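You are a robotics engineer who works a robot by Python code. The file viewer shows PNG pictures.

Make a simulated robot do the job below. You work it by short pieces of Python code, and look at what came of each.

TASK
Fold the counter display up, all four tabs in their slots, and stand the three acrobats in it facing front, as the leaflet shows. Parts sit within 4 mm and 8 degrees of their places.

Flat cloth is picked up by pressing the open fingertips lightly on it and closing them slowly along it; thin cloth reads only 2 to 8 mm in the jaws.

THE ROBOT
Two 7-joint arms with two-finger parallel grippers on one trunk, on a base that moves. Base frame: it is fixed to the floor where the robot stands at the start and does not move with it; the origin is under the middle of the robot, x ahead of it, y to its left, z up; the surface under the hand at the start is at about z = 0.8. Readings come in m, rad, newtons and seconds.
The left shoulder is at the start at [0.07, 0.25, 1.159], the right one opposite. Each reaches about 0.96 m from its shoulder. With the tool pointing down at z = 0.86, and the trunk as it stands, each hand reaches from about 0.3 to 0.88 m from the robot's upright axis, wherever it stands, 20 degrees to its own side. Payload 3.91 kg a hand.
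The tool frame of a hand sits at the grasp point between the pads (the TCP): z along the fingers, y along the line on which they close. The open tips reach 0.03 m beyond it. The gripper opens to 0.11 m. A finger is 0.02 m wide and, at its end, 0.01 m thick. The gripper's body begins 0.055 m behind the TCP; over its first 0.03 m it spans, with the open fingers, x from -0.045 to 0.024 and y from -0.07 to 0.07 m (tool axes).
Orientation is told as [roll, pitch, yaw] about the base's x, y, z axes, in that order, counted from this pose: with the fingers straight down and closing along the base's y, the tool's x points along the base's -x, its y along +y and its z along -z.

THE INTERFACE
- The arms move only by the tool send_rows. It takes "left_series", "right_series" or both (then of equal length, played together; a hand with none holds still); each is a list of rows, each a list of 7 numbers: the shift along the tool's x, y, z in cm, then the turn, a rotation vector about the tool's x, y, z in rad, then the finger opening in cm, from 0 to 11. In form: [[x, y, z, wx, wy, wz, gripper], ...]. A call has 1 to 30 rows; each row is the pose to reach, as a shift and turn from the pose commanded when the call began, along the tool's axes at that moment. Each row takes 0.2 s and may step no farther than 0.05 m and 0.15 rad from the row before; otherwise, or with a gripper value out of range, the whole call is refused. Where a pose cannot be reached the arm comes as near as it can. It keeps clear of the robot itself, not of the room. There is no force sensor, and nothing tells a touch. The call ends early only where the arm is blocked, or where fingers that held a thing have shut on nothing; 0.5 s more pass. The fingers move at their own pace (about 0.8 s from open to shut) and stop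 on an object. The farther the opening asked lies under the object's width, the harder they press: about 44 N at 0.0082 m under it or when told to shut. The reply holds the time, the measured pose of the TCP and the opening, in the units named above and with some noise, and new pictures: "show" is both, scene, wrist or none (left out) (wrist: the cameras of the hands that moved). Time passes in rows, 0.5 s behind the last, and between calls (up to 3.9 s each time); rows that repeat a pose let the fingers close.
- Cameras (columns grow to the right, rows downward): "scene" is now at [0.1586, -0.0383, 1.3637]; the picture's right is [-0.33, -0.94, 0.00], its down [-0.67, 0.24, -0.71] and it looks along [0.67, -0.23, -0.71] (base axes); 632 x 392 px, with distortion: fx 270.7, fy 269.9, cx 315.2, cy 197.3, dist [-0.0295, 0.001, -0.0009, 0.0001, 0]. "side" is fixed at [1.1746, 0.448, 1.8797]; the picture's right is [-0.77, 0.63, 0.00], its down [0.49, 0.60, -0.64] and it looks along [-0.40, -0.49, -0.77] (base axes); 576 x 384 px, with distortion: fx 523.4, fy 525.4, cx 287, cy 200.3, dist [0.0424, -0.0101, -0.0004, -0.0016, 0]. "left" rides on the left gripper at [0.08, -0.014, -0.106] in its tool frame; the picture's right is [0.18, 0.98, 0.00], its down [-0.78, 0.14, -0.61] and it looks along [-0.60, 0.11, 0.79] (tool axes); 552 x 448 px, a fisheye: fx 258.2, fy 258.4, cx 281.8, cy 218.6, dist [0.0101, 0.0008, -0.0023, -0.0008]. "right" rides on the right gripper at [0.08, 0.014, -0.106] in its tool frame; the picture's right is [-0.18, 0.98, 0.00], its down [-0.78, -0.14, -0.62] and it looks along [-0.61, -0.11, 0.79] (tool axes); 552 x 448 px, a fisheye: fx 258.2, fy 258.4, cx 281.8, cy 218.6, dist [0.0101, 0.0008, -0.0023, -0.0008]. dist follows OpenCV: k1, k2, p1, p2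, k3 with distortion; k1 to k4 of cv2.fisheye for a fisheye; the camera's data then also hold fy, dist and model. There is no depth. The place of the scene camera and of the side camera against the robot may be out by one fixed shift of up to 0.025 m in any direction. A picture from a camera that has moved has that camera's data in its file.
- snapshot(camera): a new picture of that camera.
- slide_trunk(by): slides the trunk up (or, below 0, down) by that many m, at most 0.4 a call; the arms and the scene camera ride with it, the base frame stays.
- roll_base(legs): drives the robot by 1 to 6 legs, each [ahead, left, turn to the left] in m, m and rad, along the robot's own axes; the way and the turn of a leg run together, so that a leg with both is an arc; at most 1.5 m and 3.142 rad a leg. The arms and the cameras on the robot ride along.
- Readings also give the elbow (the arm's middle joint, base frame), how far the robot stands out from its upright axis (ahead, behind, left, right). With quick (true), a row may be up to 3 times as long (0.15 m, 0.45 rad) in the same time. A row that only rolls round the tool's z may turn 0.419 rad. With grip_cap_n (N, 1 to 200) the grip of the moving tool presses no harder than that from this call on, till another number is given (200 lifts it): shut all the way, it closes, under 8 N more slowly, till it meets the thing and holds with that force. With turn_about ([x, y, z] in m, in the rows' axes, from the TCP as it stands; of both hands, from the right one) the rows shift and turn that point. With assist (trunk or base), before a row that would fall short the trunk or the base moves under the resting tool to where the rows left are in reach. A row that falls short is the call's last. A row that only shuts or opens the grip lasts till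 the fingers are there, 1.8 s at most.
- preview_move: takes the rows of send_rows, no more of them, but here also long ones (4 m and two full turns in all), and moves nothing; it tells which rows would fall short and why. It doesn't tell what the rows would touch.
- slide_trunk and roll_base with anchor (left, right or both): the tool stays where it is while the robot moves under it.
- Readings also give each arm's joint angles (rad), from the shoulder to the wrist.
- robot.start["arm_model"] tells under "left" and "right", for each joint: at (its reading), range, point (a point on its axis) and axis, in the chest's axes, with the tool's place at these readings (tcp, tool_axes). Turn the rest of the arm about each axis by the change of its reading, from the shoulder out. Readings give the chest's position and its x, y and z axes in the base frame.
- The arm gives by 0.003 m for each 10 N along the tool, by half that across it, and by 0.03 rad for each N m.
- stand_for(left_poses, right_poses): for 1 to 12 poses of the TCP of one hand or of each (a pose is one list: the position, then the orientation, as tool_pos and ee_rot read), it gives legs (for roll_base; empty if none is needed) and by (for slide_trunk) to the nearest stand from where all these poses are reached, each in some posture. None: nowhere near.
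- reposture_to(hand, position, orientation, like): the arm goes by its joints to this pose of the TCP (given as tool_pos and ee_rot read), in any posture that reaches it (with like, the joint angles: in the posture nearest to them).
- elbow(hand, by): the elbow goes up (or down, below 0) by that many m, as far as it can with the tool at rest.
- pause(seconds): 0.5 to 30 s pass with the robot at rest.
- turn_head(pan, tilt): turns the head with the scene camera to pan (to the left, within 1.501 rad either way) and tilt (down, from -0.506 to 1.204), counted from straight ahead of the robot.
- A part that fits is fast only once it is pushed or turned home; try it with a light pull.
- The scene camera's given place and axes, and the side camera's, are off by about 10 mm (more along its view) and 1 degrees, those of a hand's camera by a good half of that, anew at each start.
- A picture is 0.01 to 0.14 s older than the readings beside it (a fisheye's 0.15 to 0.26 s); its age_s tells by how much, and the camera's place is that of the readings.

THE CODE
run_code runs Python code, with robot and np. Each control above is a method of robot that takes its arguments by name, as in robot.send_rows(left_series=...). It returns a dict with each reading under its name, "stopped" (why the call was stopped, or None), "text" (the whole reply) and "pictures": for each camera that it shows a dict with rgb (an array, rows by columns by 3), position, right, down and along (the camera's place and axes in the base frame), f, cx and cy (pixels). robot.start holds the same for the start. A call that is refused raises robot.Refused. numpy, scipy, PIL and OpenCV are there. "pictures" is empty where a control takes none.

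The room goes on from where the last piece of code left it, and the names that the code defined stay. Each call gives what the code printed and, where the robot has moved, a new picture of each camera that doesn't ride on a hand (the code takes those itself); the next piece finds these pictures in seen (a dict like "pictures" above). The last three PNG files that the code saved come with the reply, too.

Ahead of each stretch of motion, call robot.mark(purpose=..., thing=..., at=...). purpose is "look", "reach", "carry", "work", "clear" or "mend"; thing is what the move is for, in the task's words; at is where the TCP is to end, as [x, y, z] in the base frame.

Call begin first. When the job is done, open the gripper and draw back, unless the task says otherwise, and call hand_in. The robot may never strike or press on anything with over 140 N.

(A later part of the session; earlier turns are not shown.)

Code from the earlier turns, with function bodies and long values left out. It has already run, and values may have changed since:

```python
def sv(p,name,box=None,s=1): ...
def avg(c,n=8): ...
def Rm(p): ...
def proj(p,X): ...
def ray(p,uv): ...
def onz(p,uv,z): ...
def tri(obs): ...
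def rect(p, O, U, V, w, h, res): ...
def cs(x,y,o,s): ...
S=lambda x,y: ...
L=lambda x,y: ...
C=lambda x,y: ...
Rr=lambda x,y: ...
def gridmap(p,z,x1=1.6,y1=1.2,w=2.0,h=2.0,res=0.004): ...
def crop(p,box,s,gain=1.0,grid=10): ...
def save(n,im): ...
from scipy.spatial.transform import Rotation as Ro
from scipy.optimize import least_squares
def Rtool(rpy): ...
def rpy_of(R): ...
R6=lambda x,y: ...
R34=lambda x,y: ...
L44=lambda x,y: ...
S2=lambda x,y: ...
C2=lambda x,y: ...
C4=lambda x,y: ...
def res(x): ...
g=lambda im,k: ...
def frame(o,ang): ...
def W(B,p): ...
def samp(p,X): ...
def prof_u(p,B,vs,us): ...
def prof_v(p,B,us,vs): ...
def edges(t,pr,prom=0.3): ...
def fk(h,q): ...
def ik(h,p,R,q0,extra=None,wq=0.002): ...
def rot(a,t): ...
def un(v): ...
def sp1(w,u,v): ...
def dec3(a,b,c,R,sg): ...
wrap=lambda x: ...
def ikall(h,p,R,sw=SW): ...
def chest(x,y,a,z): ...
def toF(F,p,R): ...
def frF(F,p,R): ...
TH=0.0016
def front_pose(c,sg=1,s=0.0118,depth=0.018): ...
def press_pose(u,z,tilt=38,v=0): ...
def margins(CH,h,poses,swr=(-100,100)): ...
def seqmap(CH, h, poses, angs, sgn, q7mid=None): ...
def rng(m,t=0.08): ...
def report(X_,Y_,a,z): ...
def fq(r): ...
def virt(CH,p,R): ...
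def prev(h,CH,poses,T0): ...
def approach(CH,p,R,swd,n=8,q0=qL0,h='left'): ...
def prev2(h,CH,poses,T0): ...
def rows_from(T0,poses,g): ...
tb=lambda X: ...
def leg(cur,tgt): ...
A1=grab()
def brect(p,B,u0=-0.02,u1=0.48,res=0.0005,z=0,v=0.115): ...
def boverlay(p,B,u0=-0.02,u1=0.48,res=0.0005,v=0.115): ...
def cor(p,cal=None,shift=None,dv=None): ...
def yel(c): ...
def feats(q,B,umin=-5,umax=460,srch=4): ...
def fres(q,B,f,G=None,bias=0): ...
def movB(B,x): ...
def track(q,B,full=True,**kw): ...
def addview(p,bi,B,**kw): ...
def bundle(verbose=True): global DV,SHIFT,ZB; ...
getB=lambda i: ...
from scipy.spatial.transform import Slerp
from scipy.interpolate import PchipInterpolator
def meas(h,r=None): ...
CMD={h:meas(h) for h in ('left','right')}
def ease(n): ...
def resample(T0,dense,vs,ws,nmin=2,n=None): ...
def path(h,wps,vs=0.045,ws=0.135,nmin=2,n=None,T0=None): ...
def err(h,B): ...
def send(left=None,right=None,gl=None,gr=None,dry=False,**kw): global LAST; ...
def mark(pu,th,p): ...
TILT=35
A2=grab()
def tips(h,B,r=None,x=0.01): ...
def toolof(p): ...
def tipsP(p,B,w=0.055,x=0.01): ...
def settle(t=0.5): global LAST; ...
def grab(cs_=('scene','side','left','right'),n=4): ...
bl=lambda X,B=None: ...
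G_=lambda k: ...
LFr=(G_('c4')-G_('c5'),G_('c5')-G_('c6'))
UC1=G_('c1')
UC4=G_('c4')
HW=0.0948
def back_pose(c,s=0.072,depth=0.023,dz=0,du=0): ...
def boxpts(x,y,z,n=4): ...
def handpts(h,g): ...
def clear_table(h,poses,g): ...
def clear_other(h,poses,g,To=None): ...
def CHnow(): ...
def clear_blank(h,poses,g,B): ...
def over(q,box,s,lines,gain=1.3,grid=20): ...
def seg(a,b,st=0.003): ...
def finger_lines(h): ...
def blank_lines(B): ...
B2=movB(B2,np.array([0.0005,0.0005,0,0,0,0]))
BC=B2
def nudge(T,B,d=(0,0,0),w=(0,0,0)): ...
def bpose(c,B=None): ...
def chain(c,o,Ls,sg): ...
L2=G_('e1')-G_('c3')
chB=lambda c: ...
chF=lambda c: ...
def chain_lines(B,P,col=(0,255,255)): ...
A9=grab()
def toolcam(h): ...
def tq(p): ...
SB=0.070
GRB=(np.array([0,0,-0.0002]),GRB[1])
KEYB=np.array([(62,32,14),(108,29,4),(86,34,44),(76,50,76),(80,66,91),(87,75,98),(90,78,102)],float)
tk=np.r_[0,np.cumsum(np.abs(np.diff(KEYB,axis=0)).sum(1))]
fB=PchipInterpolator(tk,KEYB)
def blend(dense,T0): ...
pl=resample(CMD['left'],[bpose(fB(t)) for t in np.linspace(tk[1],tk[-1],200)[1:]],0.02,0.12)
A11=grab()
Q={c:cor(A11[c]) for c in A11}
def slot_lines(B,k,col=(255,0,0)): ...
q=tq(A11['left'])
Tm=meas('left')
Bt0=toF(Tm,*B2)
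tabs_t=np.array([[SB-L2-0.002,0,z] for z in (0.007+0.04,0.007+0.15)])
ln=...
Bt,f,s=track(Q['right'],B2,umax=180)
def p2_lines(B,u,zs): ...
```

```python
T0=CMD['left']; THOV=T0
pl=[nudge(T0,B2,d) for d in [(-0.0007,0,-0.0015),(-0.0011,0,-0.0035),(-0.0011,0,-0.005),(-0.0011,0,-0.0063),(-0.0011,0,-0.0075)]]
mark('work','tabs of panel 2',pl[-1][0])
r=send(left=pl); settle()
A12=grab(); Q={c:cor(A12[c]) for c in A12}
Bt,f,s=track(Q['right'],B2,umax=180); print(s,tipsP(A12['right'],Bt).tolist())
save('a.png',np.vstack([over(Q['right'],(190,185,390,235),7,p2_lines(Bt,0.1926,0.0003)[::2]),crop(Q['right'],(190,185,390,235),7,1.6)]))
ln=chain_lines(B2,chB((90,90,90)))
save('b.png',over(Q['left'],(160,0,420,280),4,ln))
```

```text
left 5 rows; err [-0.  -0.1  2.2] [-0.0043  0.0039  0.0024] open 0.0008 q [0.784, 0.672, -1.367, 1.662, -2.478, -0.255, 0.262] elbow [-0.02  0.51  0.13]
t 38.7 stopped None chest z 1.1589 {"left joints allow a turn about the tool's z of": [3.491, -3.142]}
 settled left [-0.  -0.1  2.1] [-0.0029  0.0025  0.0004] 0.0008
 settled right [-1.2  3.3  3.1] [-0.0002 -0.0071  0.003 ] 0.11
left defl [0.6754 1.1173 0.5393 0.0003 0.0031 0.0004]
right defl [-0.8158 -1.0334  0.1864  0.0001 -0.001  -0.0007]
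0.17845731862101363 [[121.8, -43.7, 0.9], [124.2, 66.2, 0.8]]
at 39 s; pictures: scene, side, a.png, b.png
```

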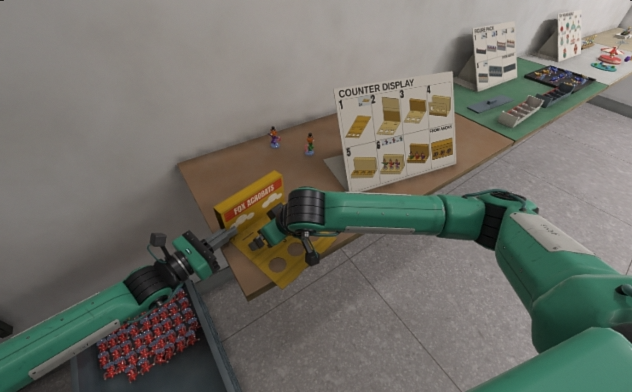

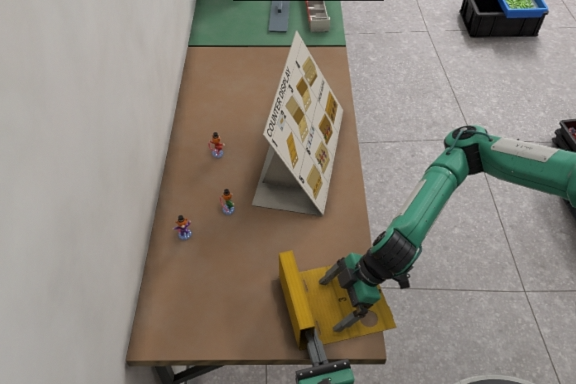

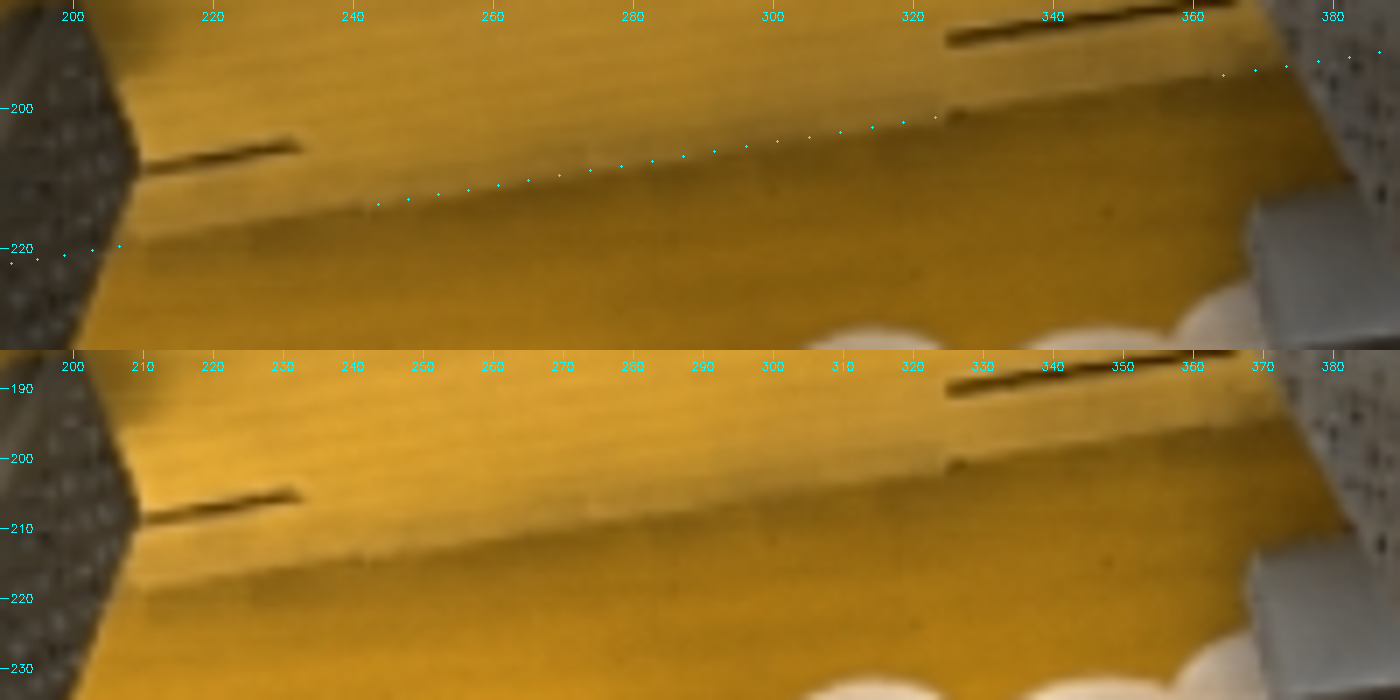

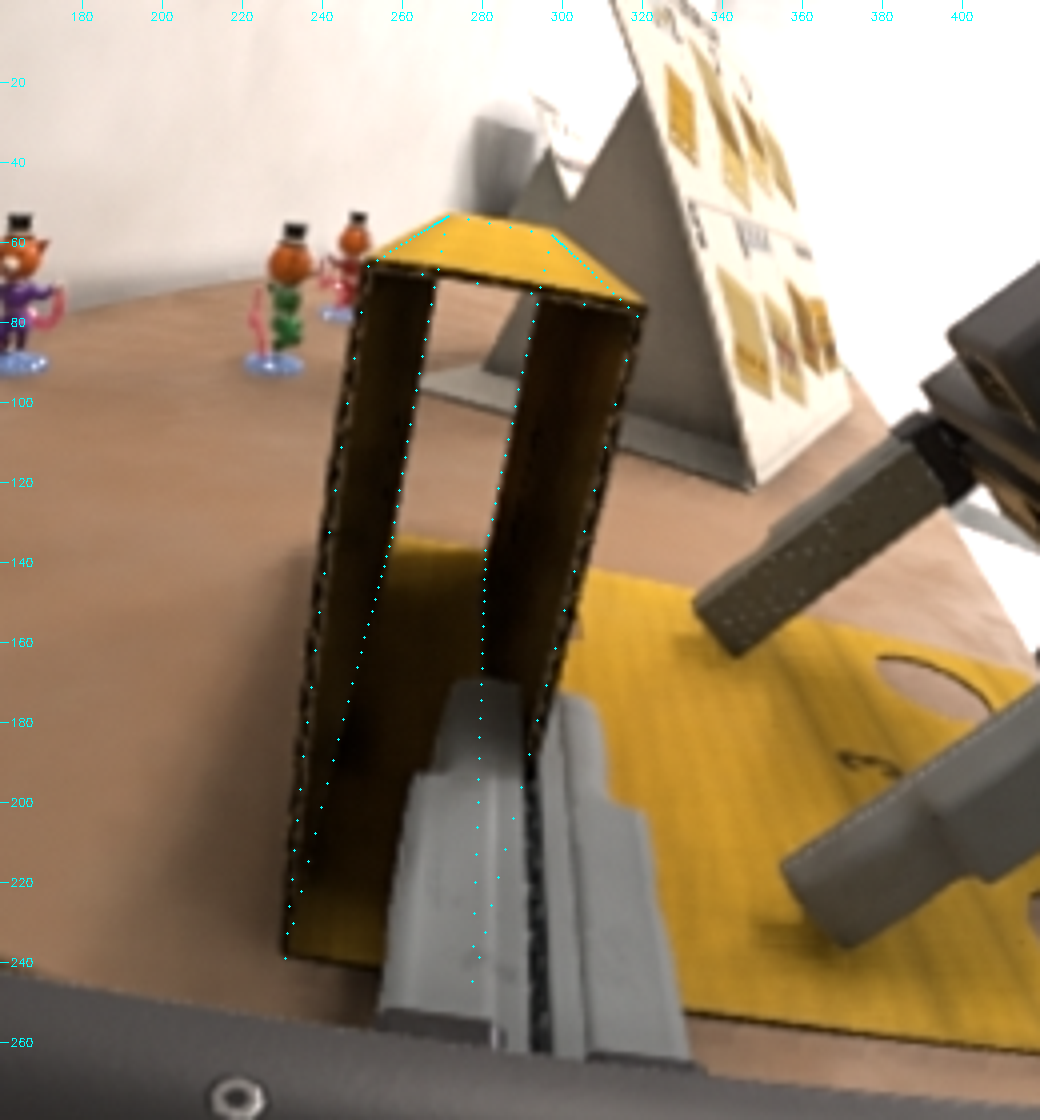

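```python
T=nudge(CMD['left'],B2,(0,0,-0.0007))
r=send(left=[T,T,T],gl=[0,0,1.25]); settle(1.0)
A13=grab(); Q={c:cor(A13[c]) for c in A13}
Bt,f,s=track(Q['right'],B2,umax=180); print(s,tipsP(A13['right'],Bt).tolist())
save('a.png',np.vstack([crop(A12['right'],(190,185,390,235),7,1.6),crop(Q['right'],(190,185,390,235),7,1.6)]))
save('b.png',over(Q['left'],(160,0,420,280),4,ln))
```

```text
left 3 rows; err [0.3 0.1 0.3] [ 0.0018 -0.003   0.0032] open 0.0128 q [0.784, 0.672, -1.368, 1.662, -2.48, -0.251, 0.258] elbow [-0.02  0.51  0.13]
t 40.1 stopped None chest z 1.1587 {"left joints allow a turn about the tool's z of": [3.491, -3.142]}
 settled left [0.2 0.  0.8] [ 0.0021 -0.0029  0.0002] 0.0128
 settled right [-1.2  3.3  3.1] [-0.0002 -0.0071  0.003 ] 0.11
left defl [-0.6014  1.1261  0.7842 -0.0019  0.0036 -0.0027]
right defl [-0.9242 -0.9796  0.1613  0.0001 -0.0016 -0.0007]
0.17753619351943453 [[121.8, -43.7, 0.9], [124.2, 66.2, 0.8]]
at 41 s; pictures: scene, side, a.png, b.png
```

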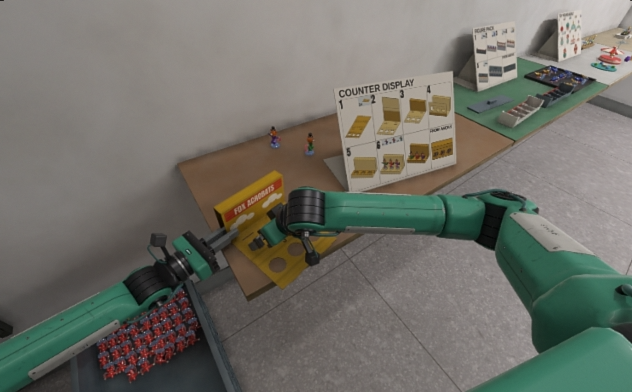

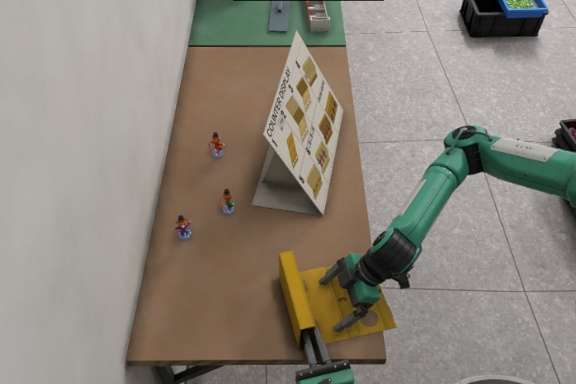

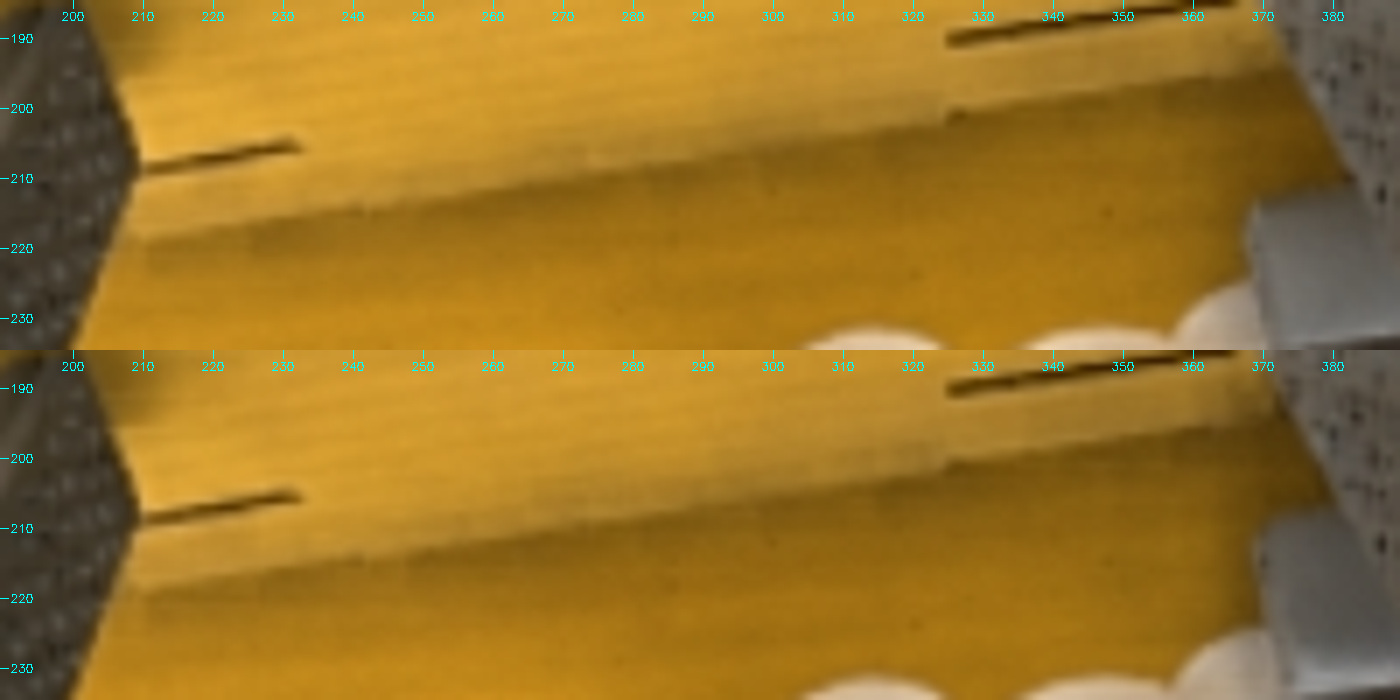

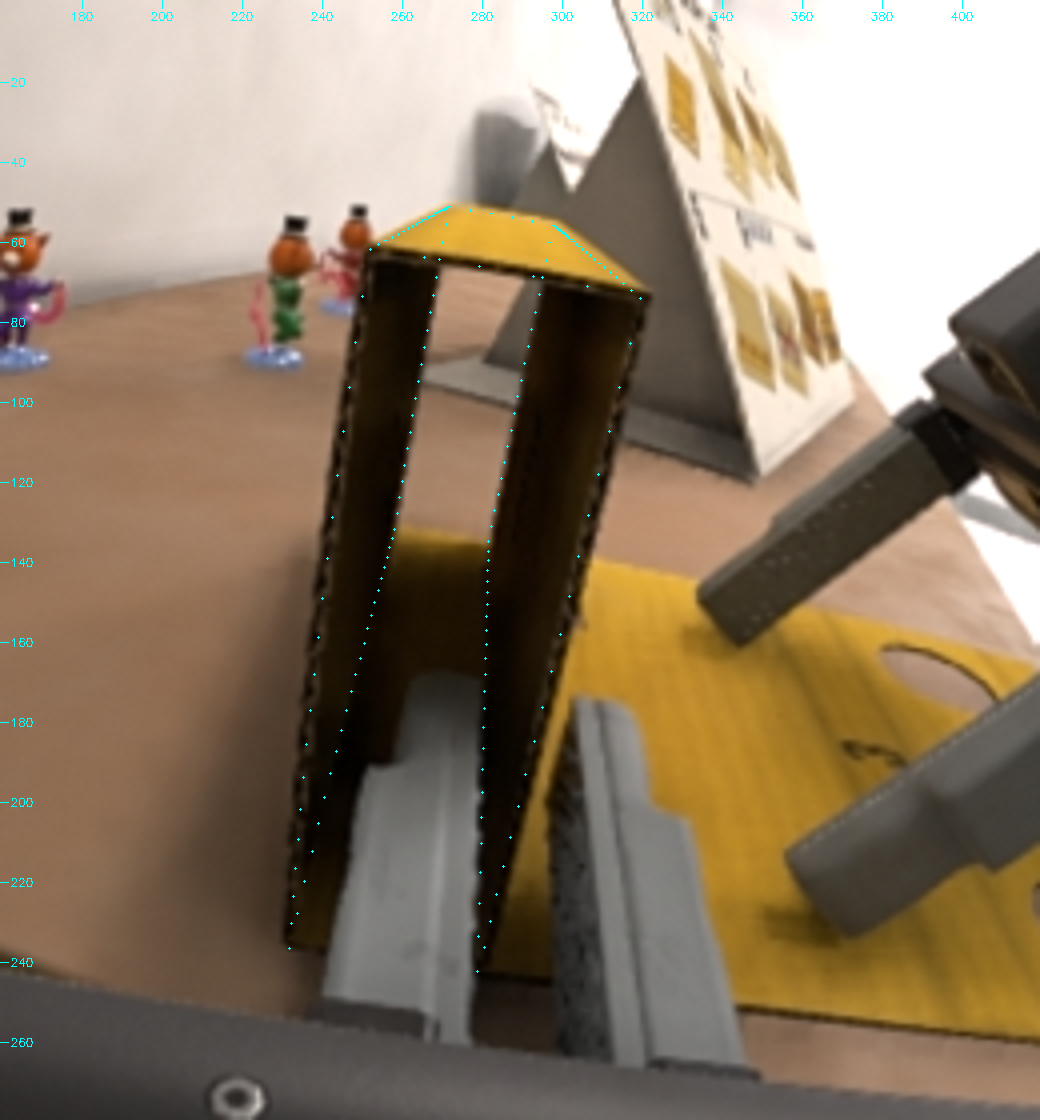

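```python
SF=0.0118; DF=0.017
def front_pose(c,sg=-1,s=None,depth=None):
    s=SF if s is None else s; depth=DF if depth is None else depth
    a=np.radians(np.cumsum(c)); p=np.array([UC4,HW-depth+0.03,-TH/2])
    for l,t in zip((*LFr,s),a): p=p+l*np.array([-np.cos(t),0,np.sin(t)])
    x=sg*np.array([-np.cos(a[2]),0,np.sin(a[2])]); z=np.array([0,-1.,0]); return p,np.stack([x,np.cross(z,x),z],1)
for nm,T in [('pre',front_pose((0,0,0),depth=-0.04)),('0',front_pose((0,0,0))),('mid',front_pose((100,35,10))),('end',front_pose((90,90,90))),('out',front_pose((90,90,90),depth=-0.03))]:
    q,mg,E,_=ikall('left',*toF(CHnow(),*frF(B2,*T)),np.radians([0,10,20,30]))
    print(nm); print(np.c_[q,mg,tb(W(CHnow(),E))].round(2))
Tout=nudge(CMD['left'],B2,(0,0.06,0.0))
KEYF=np.array([(0,0,0),(24,20,6),(70,32,10),(105,36,14),(94,60,55),(90,76,86),(90,85,91)],float)
tf=np.r_[0,np.cumsum(np.abs(np.diff(KEYF,axis=0)).sum(1))]; fF=PchipInterpolator(tf,KEYF)
send(left=[Tout,frF(B2,*front_pose((0,0,0),depth=-0.05))]+[frF(B2,*front_pose(fF(t))) for t in np.linspace(0,tf[-1],14)]+[frF(B2,*front_pose((90,90,90))),frF(B2,*front_pose((90,90,90),depth=-0.03))],dry=True)
print(tri([(cor(A1['left']),(502,260)),(cor(A2['right']),(470,235))])[0], tb(tri([(cor(A1['left']),(502,260)),(cor(A2['right']),(470,235))])[0]))
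```

```text
pre
[[ 0.91  0.7  -1.94  2.01  1.69  0.65 -2.45  0.45 -0.    0.51  0.16]
 [ 1.07  0.63 -2.14  2.01  1.75  0.8  -2.41  0.42  0.03  0.48  0.19]
 [ 1.21  0.55 -2.32  2.01  1.81  0.95 -2.37  0.25  0.06  0.45  0.22]
 [ 1.32  0.44 -2.47  2.01  1.87  1.1  -2.33  0.09  0.08  0.4   0.25]]
0
[[ 1.    0.55 -1.99  1.92  1.82  0.7  -2.47  0.5   0.03  0.45  0.16]
 [ 1.13  0.48 -2.16  1.92  1.88  0.84 -2.42  0.41  0.05  0.42  0.2 ]
 [ 1.25  0.39 -2.32  1.92  1.93  0.98 -2.36  0.25  0.07  0.38  0.23]
 [ 1.35  0.29 -2.46  1.92  1.99  1.12 -2.29  0.11  0.08  0.34  0.26]]
mid
[[ 1.06  0.72 -1.69  1.82  1.46  0.36  0.59  0.16  0.02  0.51  0.2 ]
 [ 1.23  0.69 -1.92  1.82  1.58  0.5   0.57  0.3   0.05  0.49  0.25]
 [ 1.38  0.63 -2.13  1.82  1.67  0.64  0.58  0.44  0.07  0.47  0.29]
 [ 1.51  0.55 -2.31  1.82  1.74  0.78  0.61  0.25  0.08  0.44  0.32]]
end
[[ 0.97  0.67 -1.7   1.68  1.22  0.43  2.94  0.06  0.01  0.5   0.17]
 [ 1.12  0.64 -1.92  1.68  1.4   0.56  2.87  0.13  0.04  0.48  0.21]
 [ 1.26  0.59 -2.12  1.68  1.53  0.69  2.85  0.16  0.06  0.46  0.24]
 [ 1.38  0.51 -2.3   1.68  1.64  0.82  2.85  0.15  0.08  0.43  0.28]]
out
[[ 0.89  0.78 -1.63  1.75  1.07  0.41  3.04 -0.04 -0.01  0.54  0.17]
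 [ 1.07  0.76 -1.87  1.75  1.28  0.54  2.93  0.07  0.02  0.52  0.21]
 [ 1.23  0.71 -2.1   1.75  1.43  0.68  2.87  0.13  0.04  0.5   0.24]
 [ 1.36  0.63 -2.3   1.75  1.54  0.82  2.86  0.15  0.06  0.47  0.28]]
every row is in reach
[1.5976 0.393  0.7634] [ 0.5833  0.674  -0.0361]
at 41 s; pictures: scene, side
```

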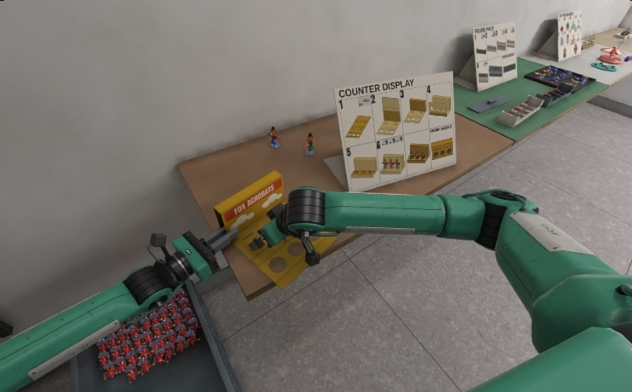

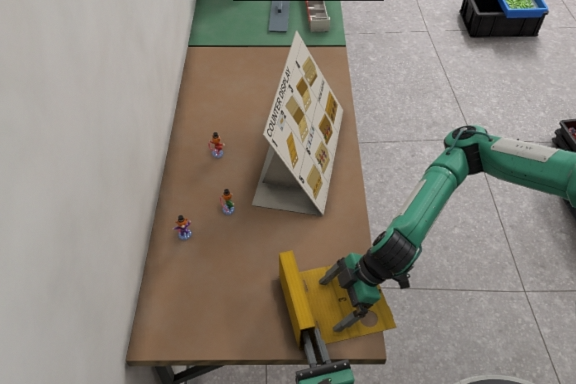

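```python
SF=0.012
def roll(T,deg): return (T[0],T[1]@rot([0,0,1.],np.radians(deg))[0])
CMD['left']=nudge(CMD['left'],B2,(0.0003,0,0.0007))
Tv=roll(nudge(frF(B2,*front_pose((0,0,0),depth=-0.02)),B2,(0,0,0.03)),-35)
wl=[nudge(CMD['left'],B2,(0,0.04,0.0)),roll(nudge(CMD['left'],B2,(-0.04,0.055,0.012)),12),Tv]
pl=path('left',wl,vs=0.028,ws=0.13); n=len(pl); print(n)
Rr0=toF(B2,*CMD['right'])
wr=[nudge(CMD['right'],B2,(0,0,0.02)),frF(B2,*press_pose(0.14,0.112,TILT,0.003)),frF(B2,*press_pose(0.18,0.118,TILT)),frF(B2,*press_pose(0.202,0.107,TILT))]
pr=[CMD['right']]*4+path('right',wr,n=n-4)
gl=np.interp(np.arange(n),[0,6,9],[1.25,1.25,2.0])
print(clear_table('left',pl,gl)); print(bl([p for p,R in pl]).round()); print(bl([W(T,[.01,0,.03]) for T in pr]).round())
print(bl(W(Tv,[0.08,-0.014,-0.106])))
print(clear_table('left',[frF(B2,*front_pose(fF(t))) for t in np.linspace(0,tf[-1],30)],0.2))
send(left=pl,right=pr,gl=gl,dry=True)
```

```text
30
[17. 17. 18. 17. 20. 25. 27. 28. 29. 27. 24. 22. 21. 19. 18. 17. 16. 15. 17. 16. 16. 18. 21. 23. 26. 28. 29. 30. 30. 30.]
[[195. 108.  28.]
 [196. 118.  28.]
 [197. 129.  28.]
 [193. 142.  28.]
 [180. 148.  32.]
 [163. 154.  37.]
 [149. 158.  40.]
 [139. 161.  40.]
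 [129. 163.  40.]
 [118. 166.  40.]
 [107. 168.  40.]
 [ 97. 170.  40.]
 [ 87. 172.  39.]
 [ 78. 173.  39.]
 [ 68. 175.  39.]
 [ 60. 175.  39.]
 [ 52. 175.  38.]
 [ 45. 175.  38.]
 [ 39. 174.  37.]
 [ 33. 172.  36.]
 [ 28. 170.  36.]
 [ 24. 167.  35.]
 [ 20. 164.  34.]
 [ 17. 161.  33.]
 [ 15. 158.  32.]
 [ 13. 155.  32.]
 [ 12. 152.  31.]
 [ 11. 149.  30.]
 [ 10. 146.  30.]
 [ 10. 145.  29.]]
[[125.   9.  -2.]
 [125.   9.  -2.]
 [125.   9.  -2.]
 [125.   9.  -2.]
 [125.   9.  -0.]
 [125.   9.   3.]
 [125.   9.   8.]
 [125.   9.  13.]
 [125.   9.  20.]
 [125.   9.  27.]
 [125.   8.  34.]
 [126.   8.  43.]
 [126.   8.  51.]
 [127.   7.  60.]
 [128.   7.  70.]
 [130.   6.  79.]
 [131.   6.  89.]
 [133.   5.  98.]
 [136.   4. 107.]
 [143.   3. 113.]
 [151.   2. 115.]
 [160.   1. 117.]
 [168.   1. 117.]
 [176.   0. 118.]
 [183.  -0. 118.]
 [189.  -0. 116.]
 [194.  -0. 113.]
 [197.  -0. 111.]
 [200.  -0. 108.]
 [202.   0. 107.]]
[ 67.3705 250.8    -28.1542]
[10. 11. 16. 22. 28. 35. 41. 48. 49. 49. 49. 49. 48. 42. 40. 39. 39. 37. 35. 33. 31. 28. 26. 23. 20. 17. 15. 13. 10.  5.]
every row is in reach
at 41 s; pictures: scene, side
```

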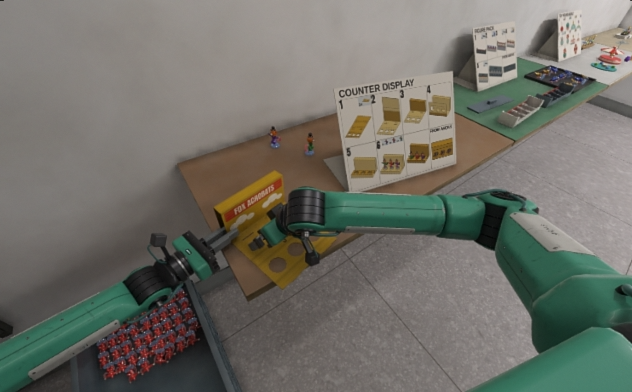

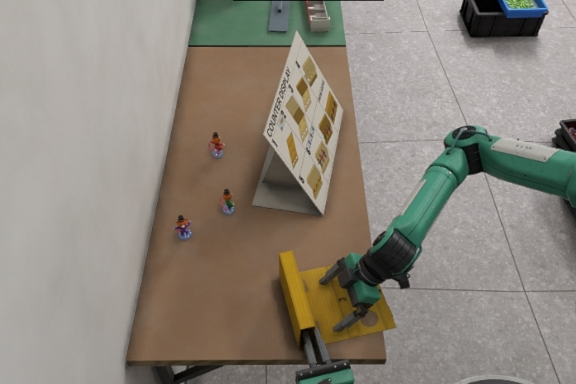

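```python
def path(h,wps,vs=0.045,ws=0.135,nmin=2,n=None,T0=None):
    T0=T0 or CMD[h]; al=[T0]+list(wps); P=np.array([a[0] for a in al]); Rs=Ro.from_matrix([a[1] for a in al])
    c=np.r_[0,np.cumsum(np.maximum(np.linalg.norm(np.diff(P,axis=0),axis=1)/vs,(Rs[:-1].inv()*Rs[1:]).magnitude()/ws)+1e-6)]
    t=np.linspace(0,c[-1],201)[1:]; dense=list(zip(PchipInterpolator(c,P@BC[1])(t)@BC[1].T,Slerp(c,Rs)(t).as_matrix()))
    return resample(T0,dense,vs,ws,nmin,n)
Tv=roll(nudge(frF(B2,*front_pose((0,0,0),depth=-0.012)),B2,(0,0,0.018)),30)
wl=[nudge(CMD['left'],B2,(0,0.042,0.0)),roll(nudge(CMD['left'],B2,(-0.05,0.058,0.008)),-12),roll(nudge(Tv,B2,(0.03,0.02,0.012)),8),Tv]
pl=path('left',wl,vs=0.02,ws=0.13); n=len(pl); print(n)
pr=[CMD['right']]*4+path('right',wr,n=n-4)
gl=np.interp(np.arange(n),[0,6,9],[1.25,1.25,2.0])
ct=clear_table('left',pl,gl); print(ct,clear_blank('left',pl,gl,B2)); print(bl([p for p,R in pl]).round()[:8]); print(bl(W(Tv,[0.08,-0.014,-0.106])))
assert ct.min()>14
mark('reach','counter display front flap',frF(B2,*front_pose((0,0,0)))[0])
r=send(left=pl,right=pr,gl=gl); settle()
A14=grab(); Q={c:cor(A14[c]) for c in A14}
ln=chain_lines(B2,chB((90,90,90)))+chain_lines(B2,chF((0,0,0))+[0,0,TH/2])
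save('a.png',over(Q['left'],(100,0,450,270),3.5,ln+finger_lines('left')))
save('b.png',over(Q['right'],(60,0,480,280),3,ln+finger_lines('right')))
```

```text
17
[17. 17. 18. 18. 19. 22. 23. 21. 18. 15. 10.  5.  3.  6.  6.  8. 10.] [18. 18. 18. 24. 33. 38. 41. 41. 39. 37. 36. 34. 33. 28. 21. 15. 12.]
[[193. 107.  28.]
 [193. 116.  28.]
 [193. 128.  28.]
 [193. 142.  28.]
 [184. 152.  30.]
 [167. 157.  33.]
 [149. 160.  35.]
 [130. 160.  36.]]
[ 86.1504 242.8     45.0756]
Traceback (most recent call last):
  File "code47", line 13, in <module>
    assert ct.min()>14
           ^^^^^^^^^^^
AssertionError
at 41 s; pictures: none, as the robot has not moved
```

```python
Tv=roll(nudge(frF(B2,*front_pose((0,0,0),depth=-0.02)),B2,(-0.002,0,0.018)),30)
wl=[nudge(CMD['left'],B2,(0,0.042,0.0)),roll(nudge(CMD['left'],B2,(-0.05,0.072,0.008)),-12),roll(nudge(Tv,B2,(0.03,0.035,0.012)),8),Tv]
pl=path('left',wl,vs=0.02,ws=0.13); n=len(pl); print(n)
pr=[CMD['right']]*4+path('right',wr,n=n-4)
gl=np.interp(np.arange(n),[0,6,9],[1.25,1.25,2.0])
ct=clear_table('left',pl,gl); print(ct,clear_blank('left',pl,gl,B2)); print(bl([W(T,[.01,0,.03]) for T in pr]).round()[:,[0,2]].tolist())
assert ct.min()>14
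mark('reach','counter display front flap',frF(B2,*front_pose((0,0,0)))[0])
r=send(left=pl,right=pr,gl=gl); settle()
A14=grab(); Q={c:cor(A14[c]) for c in A14}
ln=chain_lines(B2,chB((90,90,90)))+chain_lines(B2,chF((0,0,0))+[0,0,TH/2])
save('a.png',over(Q['left'],(100,0,450,270),3.5,ln+finger_lines('left')))
save('b.png',over(Q['right'],(60,0,480,280),3,ln+finger_lines('right')))
```

```text
19
[17. 17. 18. 18. 19. 23. 27. 28. 24. 20. 16. 12. 10.  8. 13. 10. 12. 13. 13.] [18. 18. 18. 22. 32. 42. 49. 54. 55. 55. 55. 55. 55. 55. 50. 40. 31. 24. 20.]
[[125.0, -2.0], [125.0, -2.0], [125.0, -2.0], [125.0, -2.0], [125.0, 2.0], [125.0, 10.0], [125.0, 21.0], [125.0, 34.0], [126.0, 48.0], [128.0, 64.0], [130.0, 80.0], [133.0, 97.0], [139.0, 112.0], [154.0, 116.0], [169.0, 117.0], [182.0, 118.0], [192.0, 114.0], [198.0, 110.0], [202.0, 107.0]]
Traceback (most recent call last):
  File "code48", line 8, in <module>
    assert ct.min()>14
           ^^^^^^^^^^^
AssertionError
at 41 s; pictures: none, as the robot has not moved
```

```python
Tv=roll(nudge(frF(B2,*front_pose((0,0,0),depth=-0.018)),B2,(-0.003,0,0.02)),30)
wl=[nudge(CMD['left'],B2,(0,0.042,0.0)),roll(nudge(CMD['left'],B2,(-0.05,0.07,0.012)),-12),roll(nudge(Tv,B2,(0.03,0.03,0.022)),8),Tv]
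pl=path('left',wl,vs=0.02,ws=0.13); n=len(pl); print(n)
pr=[CMD['right']]*4+path('right',wr,n=n-4)
gl=np.interp(np.arange(n),[0,6,7],[1.25,1.25,1.6])
ct=clear_table('left',pl,gl); print(ct,clear_blank('left',pl,gl,B2))
assert ct.min()>11
mark('reach','counter display front flap',frF(B2,*front_pose((0,0,0)))[0])
r=send(left=pl,right=pr,gl=gl); settle()
A14=grab(); Q={c:cor(A14[c]) for c in A14}
ln=chain_lines(B2,chB((90,90,90)))+chain_lines(B2,chF((0,0,0))+[0,0,TH/2])
save('a.png',over(Q['left'],(100,0,450,270),3.5,ln+finger_lines('left')))
save('b.png',over(Q['right'],(60,0,480,280),3,ln+finger_lines('right')))
```

```text
19
[17. 17. 18. 18. 19. 24. 29. 30. 27. 24. 23. 22. 21. 20. 21. 19. 16. 16. 16.] [18. 18. 18. 22. 33. 42. 50. 54. 53. 53. 53. 53. 52. 52. 46. 36. 28. 21. 18.]
left 19 rows; err [-0.4 -0.2 -0.5] [-0.0002 -0.0004 -0.0047] open 0.0158 q [0.124, 0.565, -0.941, 2.044, -2.005, 0.082, 0.337] elbow [-0.2   0.52  0.02]
right 19 rows; err [-3.   1.1 -0.7] [-0.0008 -0.0011 -0.0046] open 0.11 q [1.189, 0.567, -1.255, 1.838, -2.255, 1.278, -2.421] elbow [-0.17 -0.42  0.24]
t 45.9 stopped None chest z 1.1588 {"left joints allow a turn about the tool's z of": [4.189, -3.316], "right joints allow a turn about the tool's z of": [6.109, -0.698]}
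 settled left [-0.3 -0.1 -0.5] [-0.0002 -0.0004 -0.0047] 0.0158
 settled right [-3.   1.1 -0.7] [-0.0008 -0.0011 -0.0046] 0.11
left defl [-0.1065  0.3193  0.3152 -0.0011  0.0048  0.0011]
right defl [-0.6574 -1.0591  0.5631 -0.0022 -0.001  -0.0006]
at 46 s; pictures: scene, side, a.png, b.png
```

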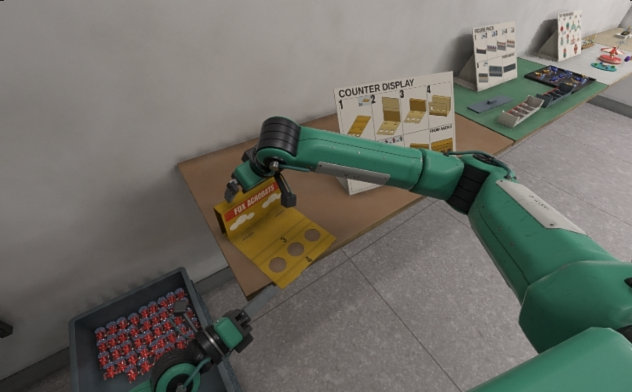

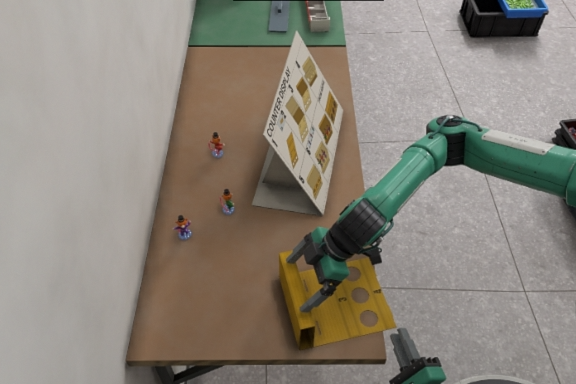

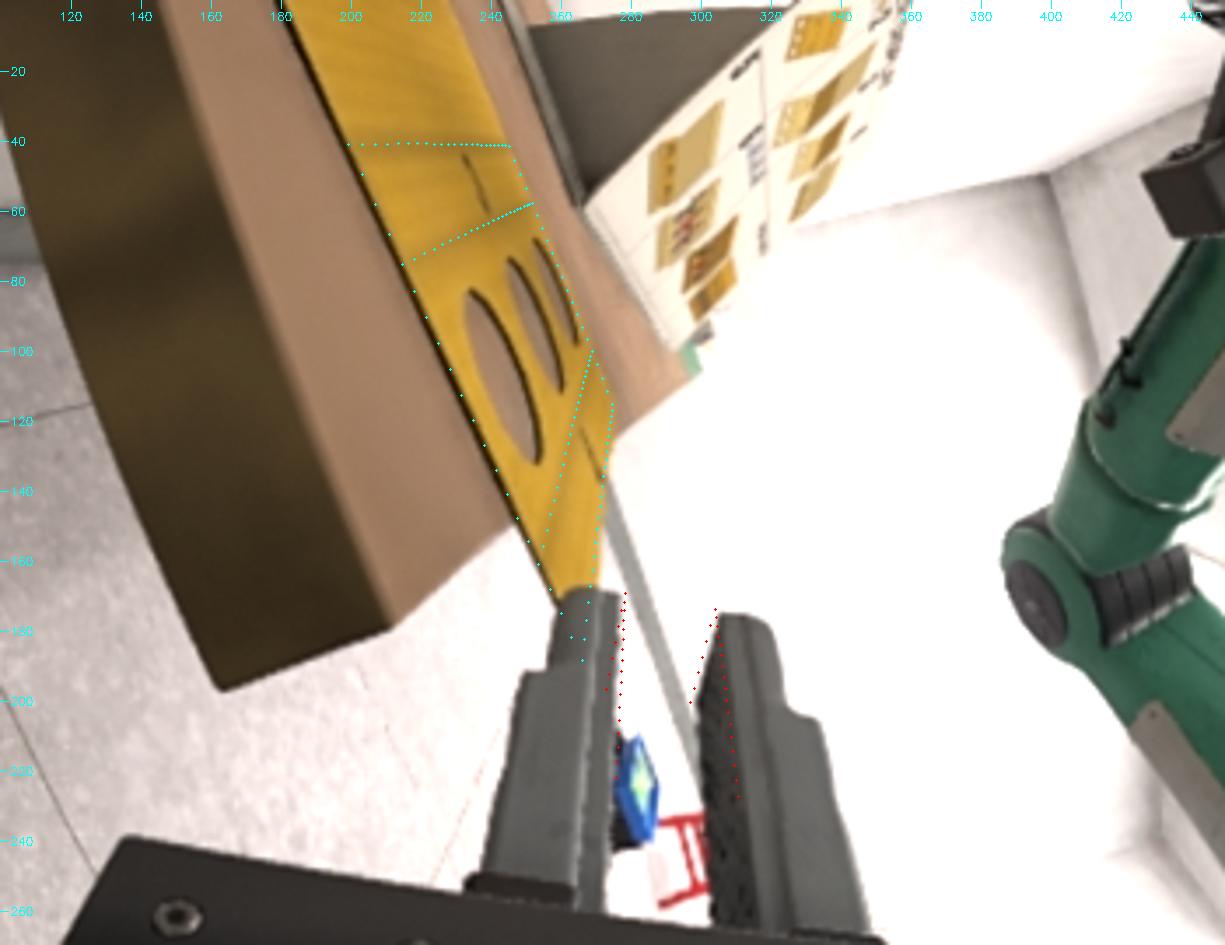

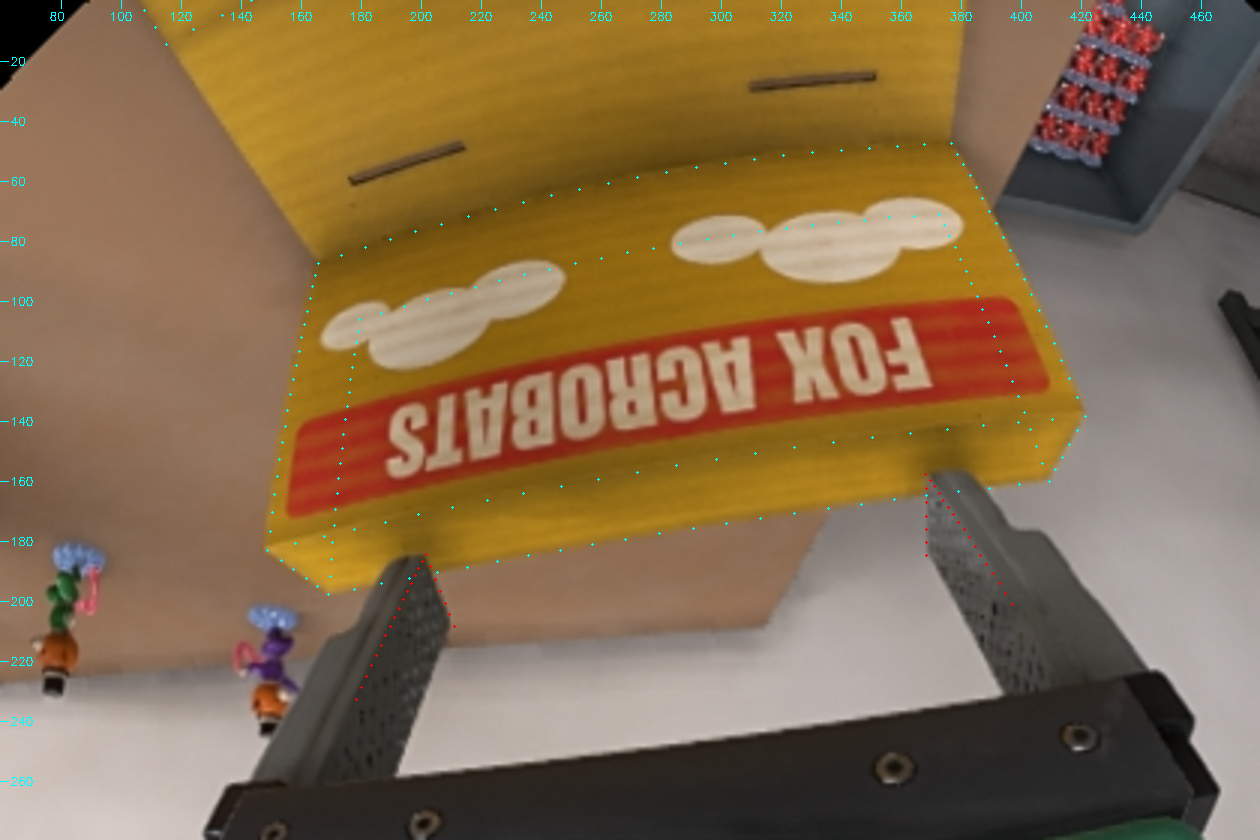

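```python
def trackp(q,B,sp=0.0015,sw=0.003,**kw):
    x=np.zeros(6)
    for s in (6,4,4):
        f=feats(q,movB(B,x),srch=s,**kw)
        so=least_squares(lambda x:np.r_[fres(q,movB(B,x),f),0.3*x[:3]/sp,0.3*x[3:]/sw*2],x,loss='soft_l1',f_scale=0.4,x_scale=1e-3); x=so.x
    return movB(B,x),f,so.fun[:-6]
q=tq(A14['left']); Bt0=toF(CMD['left'],*B2); Bt,f,rs=trackp(q,Bt0,umax=150)
for k in np.unique(f['k']): print(k,rs[f['k']==k].round(1))
Tt=toF(Bt,np.zeros(3),np.eye(3)); Tc=toF(B2,*CMD['left'])
print('tip offset',bl([0,0,0.02],Bt)-bl([0,0,0.02],Bt0),Ro.from_matrix(Tt[1]@Tc[1].T).as_rotvec())
def hole_lines(B):
    a=np.arange(0,6.28,0.26); return [(W(B,np.c_[G_('hu')+.0205*np.cos(a),k*G_('hv')+.0205*np.sin(a),0*a]),(255,0,0)) for k in (-1,0,1)]
save('a.png',over(q,(190,30,330,190),7,chain_lines(Bt,chF((0,0,0))+[0,0,TH/2])+hole_lines(Bt),1.0))
send(left=[frF(B2,*front_pose((0,0,0),depth=-0.01))]+[frF(B2,*front_pose(fF(t))) for t in np.linspace(0,tf[-1],24)]+[frF(B2,*front_pose((90,90,90))),frF(B2,*front_pose((90,90,90),depth=-0.03))],dry=True)
for c in ('scene','side'):
    Bx,f,s=track(Q[c],B2,False,umax=150); print(c,s,bl(W(Bx,[[0.15,0,0],[0.01,0.09,0]])))
```

```text
c4 [-0.1 -0.1 -0.2 -0.  -0.2]
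c5 [ 0.1  0.   0.2 -0.   0. ]
c6 [ 0.1  0.1  0.2 -0.1 -0. ]
e0 [ 2.2 -0.3 -0.4 -0.1  0. ]
hole [-0.1 -0.2  0.1  0.  -0.  -0.3 -0.1 -0.1  0.  -0.1 -0.2  0.2 -0.1 -0.3 -0.3 -0.1  0.2  0.   0.1  0.3  0.2  0.  -0.2 -0.3 -0.4 -0.2 -0.  -0.1]
hw [ 2.1  2.5 -0.4 -0.4 -0.2  0.1  0.   0.3  0.5  0.3]
tip offset [-0.1542 -0.9328 -1.2824] [ 0.0014 -0.0031 -0.0013]
every row is in reach
scene 0.14302255522463952 [[150.9049   0.6266   0.    ]
 [ 10.9718  90.7306   0.    ]]
side 0.18768706052908155 [[150.243   -0.0123   0.    ]
 [ 10.5595  90.4781   0.    ]]
at 46 s; pictures: scene, side, a.png
```

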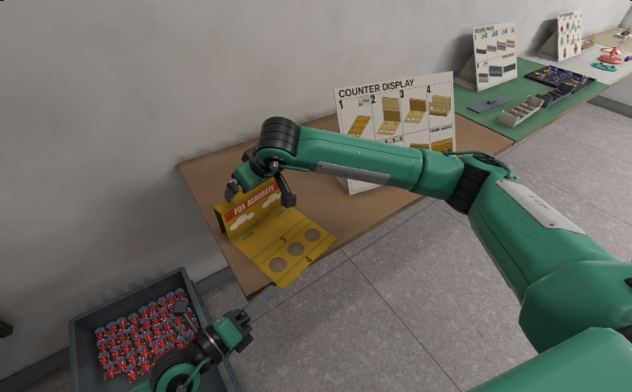

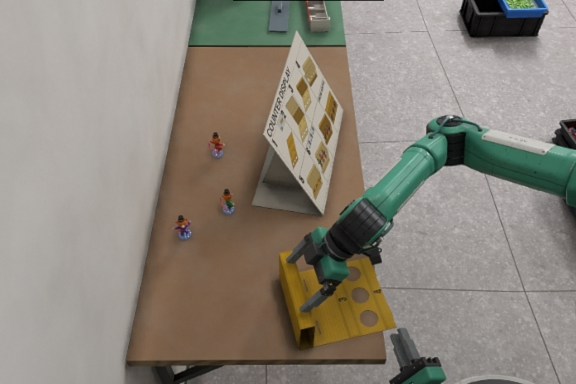

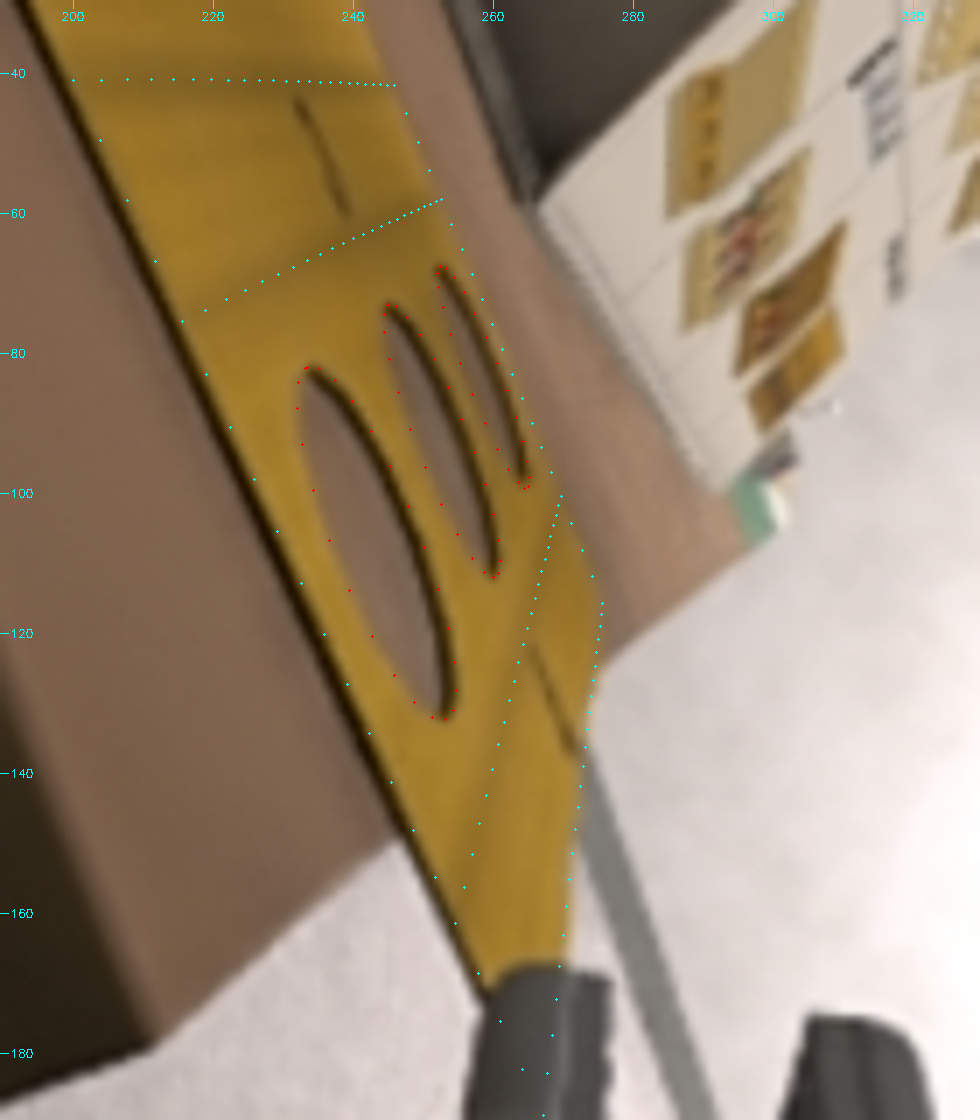

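```python
CMD['left']=nudge(CMD['left'],B2,(-0.0002,-0.0008,-0.0012),(0,-0.002,-0.002))
CMD['right']=nudge(CMD['right'],B2,(-0.0025,0.0015,-0.0008),(0,0,-0.002))
Tg=frF(B2,*front_pose((0,0,0)))
pl=path('left',[frF(B2,*front_pose((0,0,0),depth=-0.006)),Tg],vs=0.012,ws=0.12); n=len(pl)
pr=path('right',[frF(B2,*press_pose(0.2005,0.0987,TILT))],n=5); pr+=[pr[-1]]*(n-5)
print(clear_table('left',pl,1.6))
r=send(left=pl,right=pr); settle()
A15=grab(); Q={c:cor(A15[c]) for c in A15}
q=tq(A15['left']); Bt=toF(CMD['left'],*B2)
save('a.png',over(q,(220,60,360,260),5.5,chain_lines(Bt,chF((0,0,0))-[0,0,TH/2]),1.3))
save('b.png',over(Q['right'],(60,0,480,280),3,ln+finger_lines('right')))
save('c.png',np.hstack([over(Q['scene'],(240,240,320,320),8,ln+finger_lines('left')),over(Q['side'],(350,290,430,370),8,ln+finger_lines('left'))]))
```

```text
[14. 14. 14. 14. 15. 15. 13. 11. 10.]
left 9 rows; err [ 1.6 -0.3  1.5] [0.0038 0.     0.0024] open 0.0158 q [0.119, 0.449, -0.906, 1.943, -1.861, 0.134, 0.66] elbow [-0.21  0.47 -0.01]
right 9 rows; err [0.6 0.8 1.7] [-0.      0.0009  0.004 ] open 0.11 q [1.183, 0.569, -1.258, 1.829, -2.255, 1.264, -2.435] elbow [-0.17 -0.42  0.24]
t 48.9 stopped None chest z 1.158 {"left joints allow a turn about the tool's z of": [4.712, -2.793], "right joints allow a turn about the tool's z of": [6.109, -1.222]}
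 settled left [ 1.8 -0.5  1.4] [0.0038 0.     0.0024] 0.0158
 settled right [0.4 0.8 1.8] [-0.      0.0009  0.004 ] 0.11
left defl [ 2.1529  0.1492  1.4924 -0.0011  0.0018  0.0002]
right defl [-0.4084 -0.0196  0.2735 -0.0002  0.0008  0.0014]
at 49 s; pictures: scene, side, a.png, b.png, c.png
```

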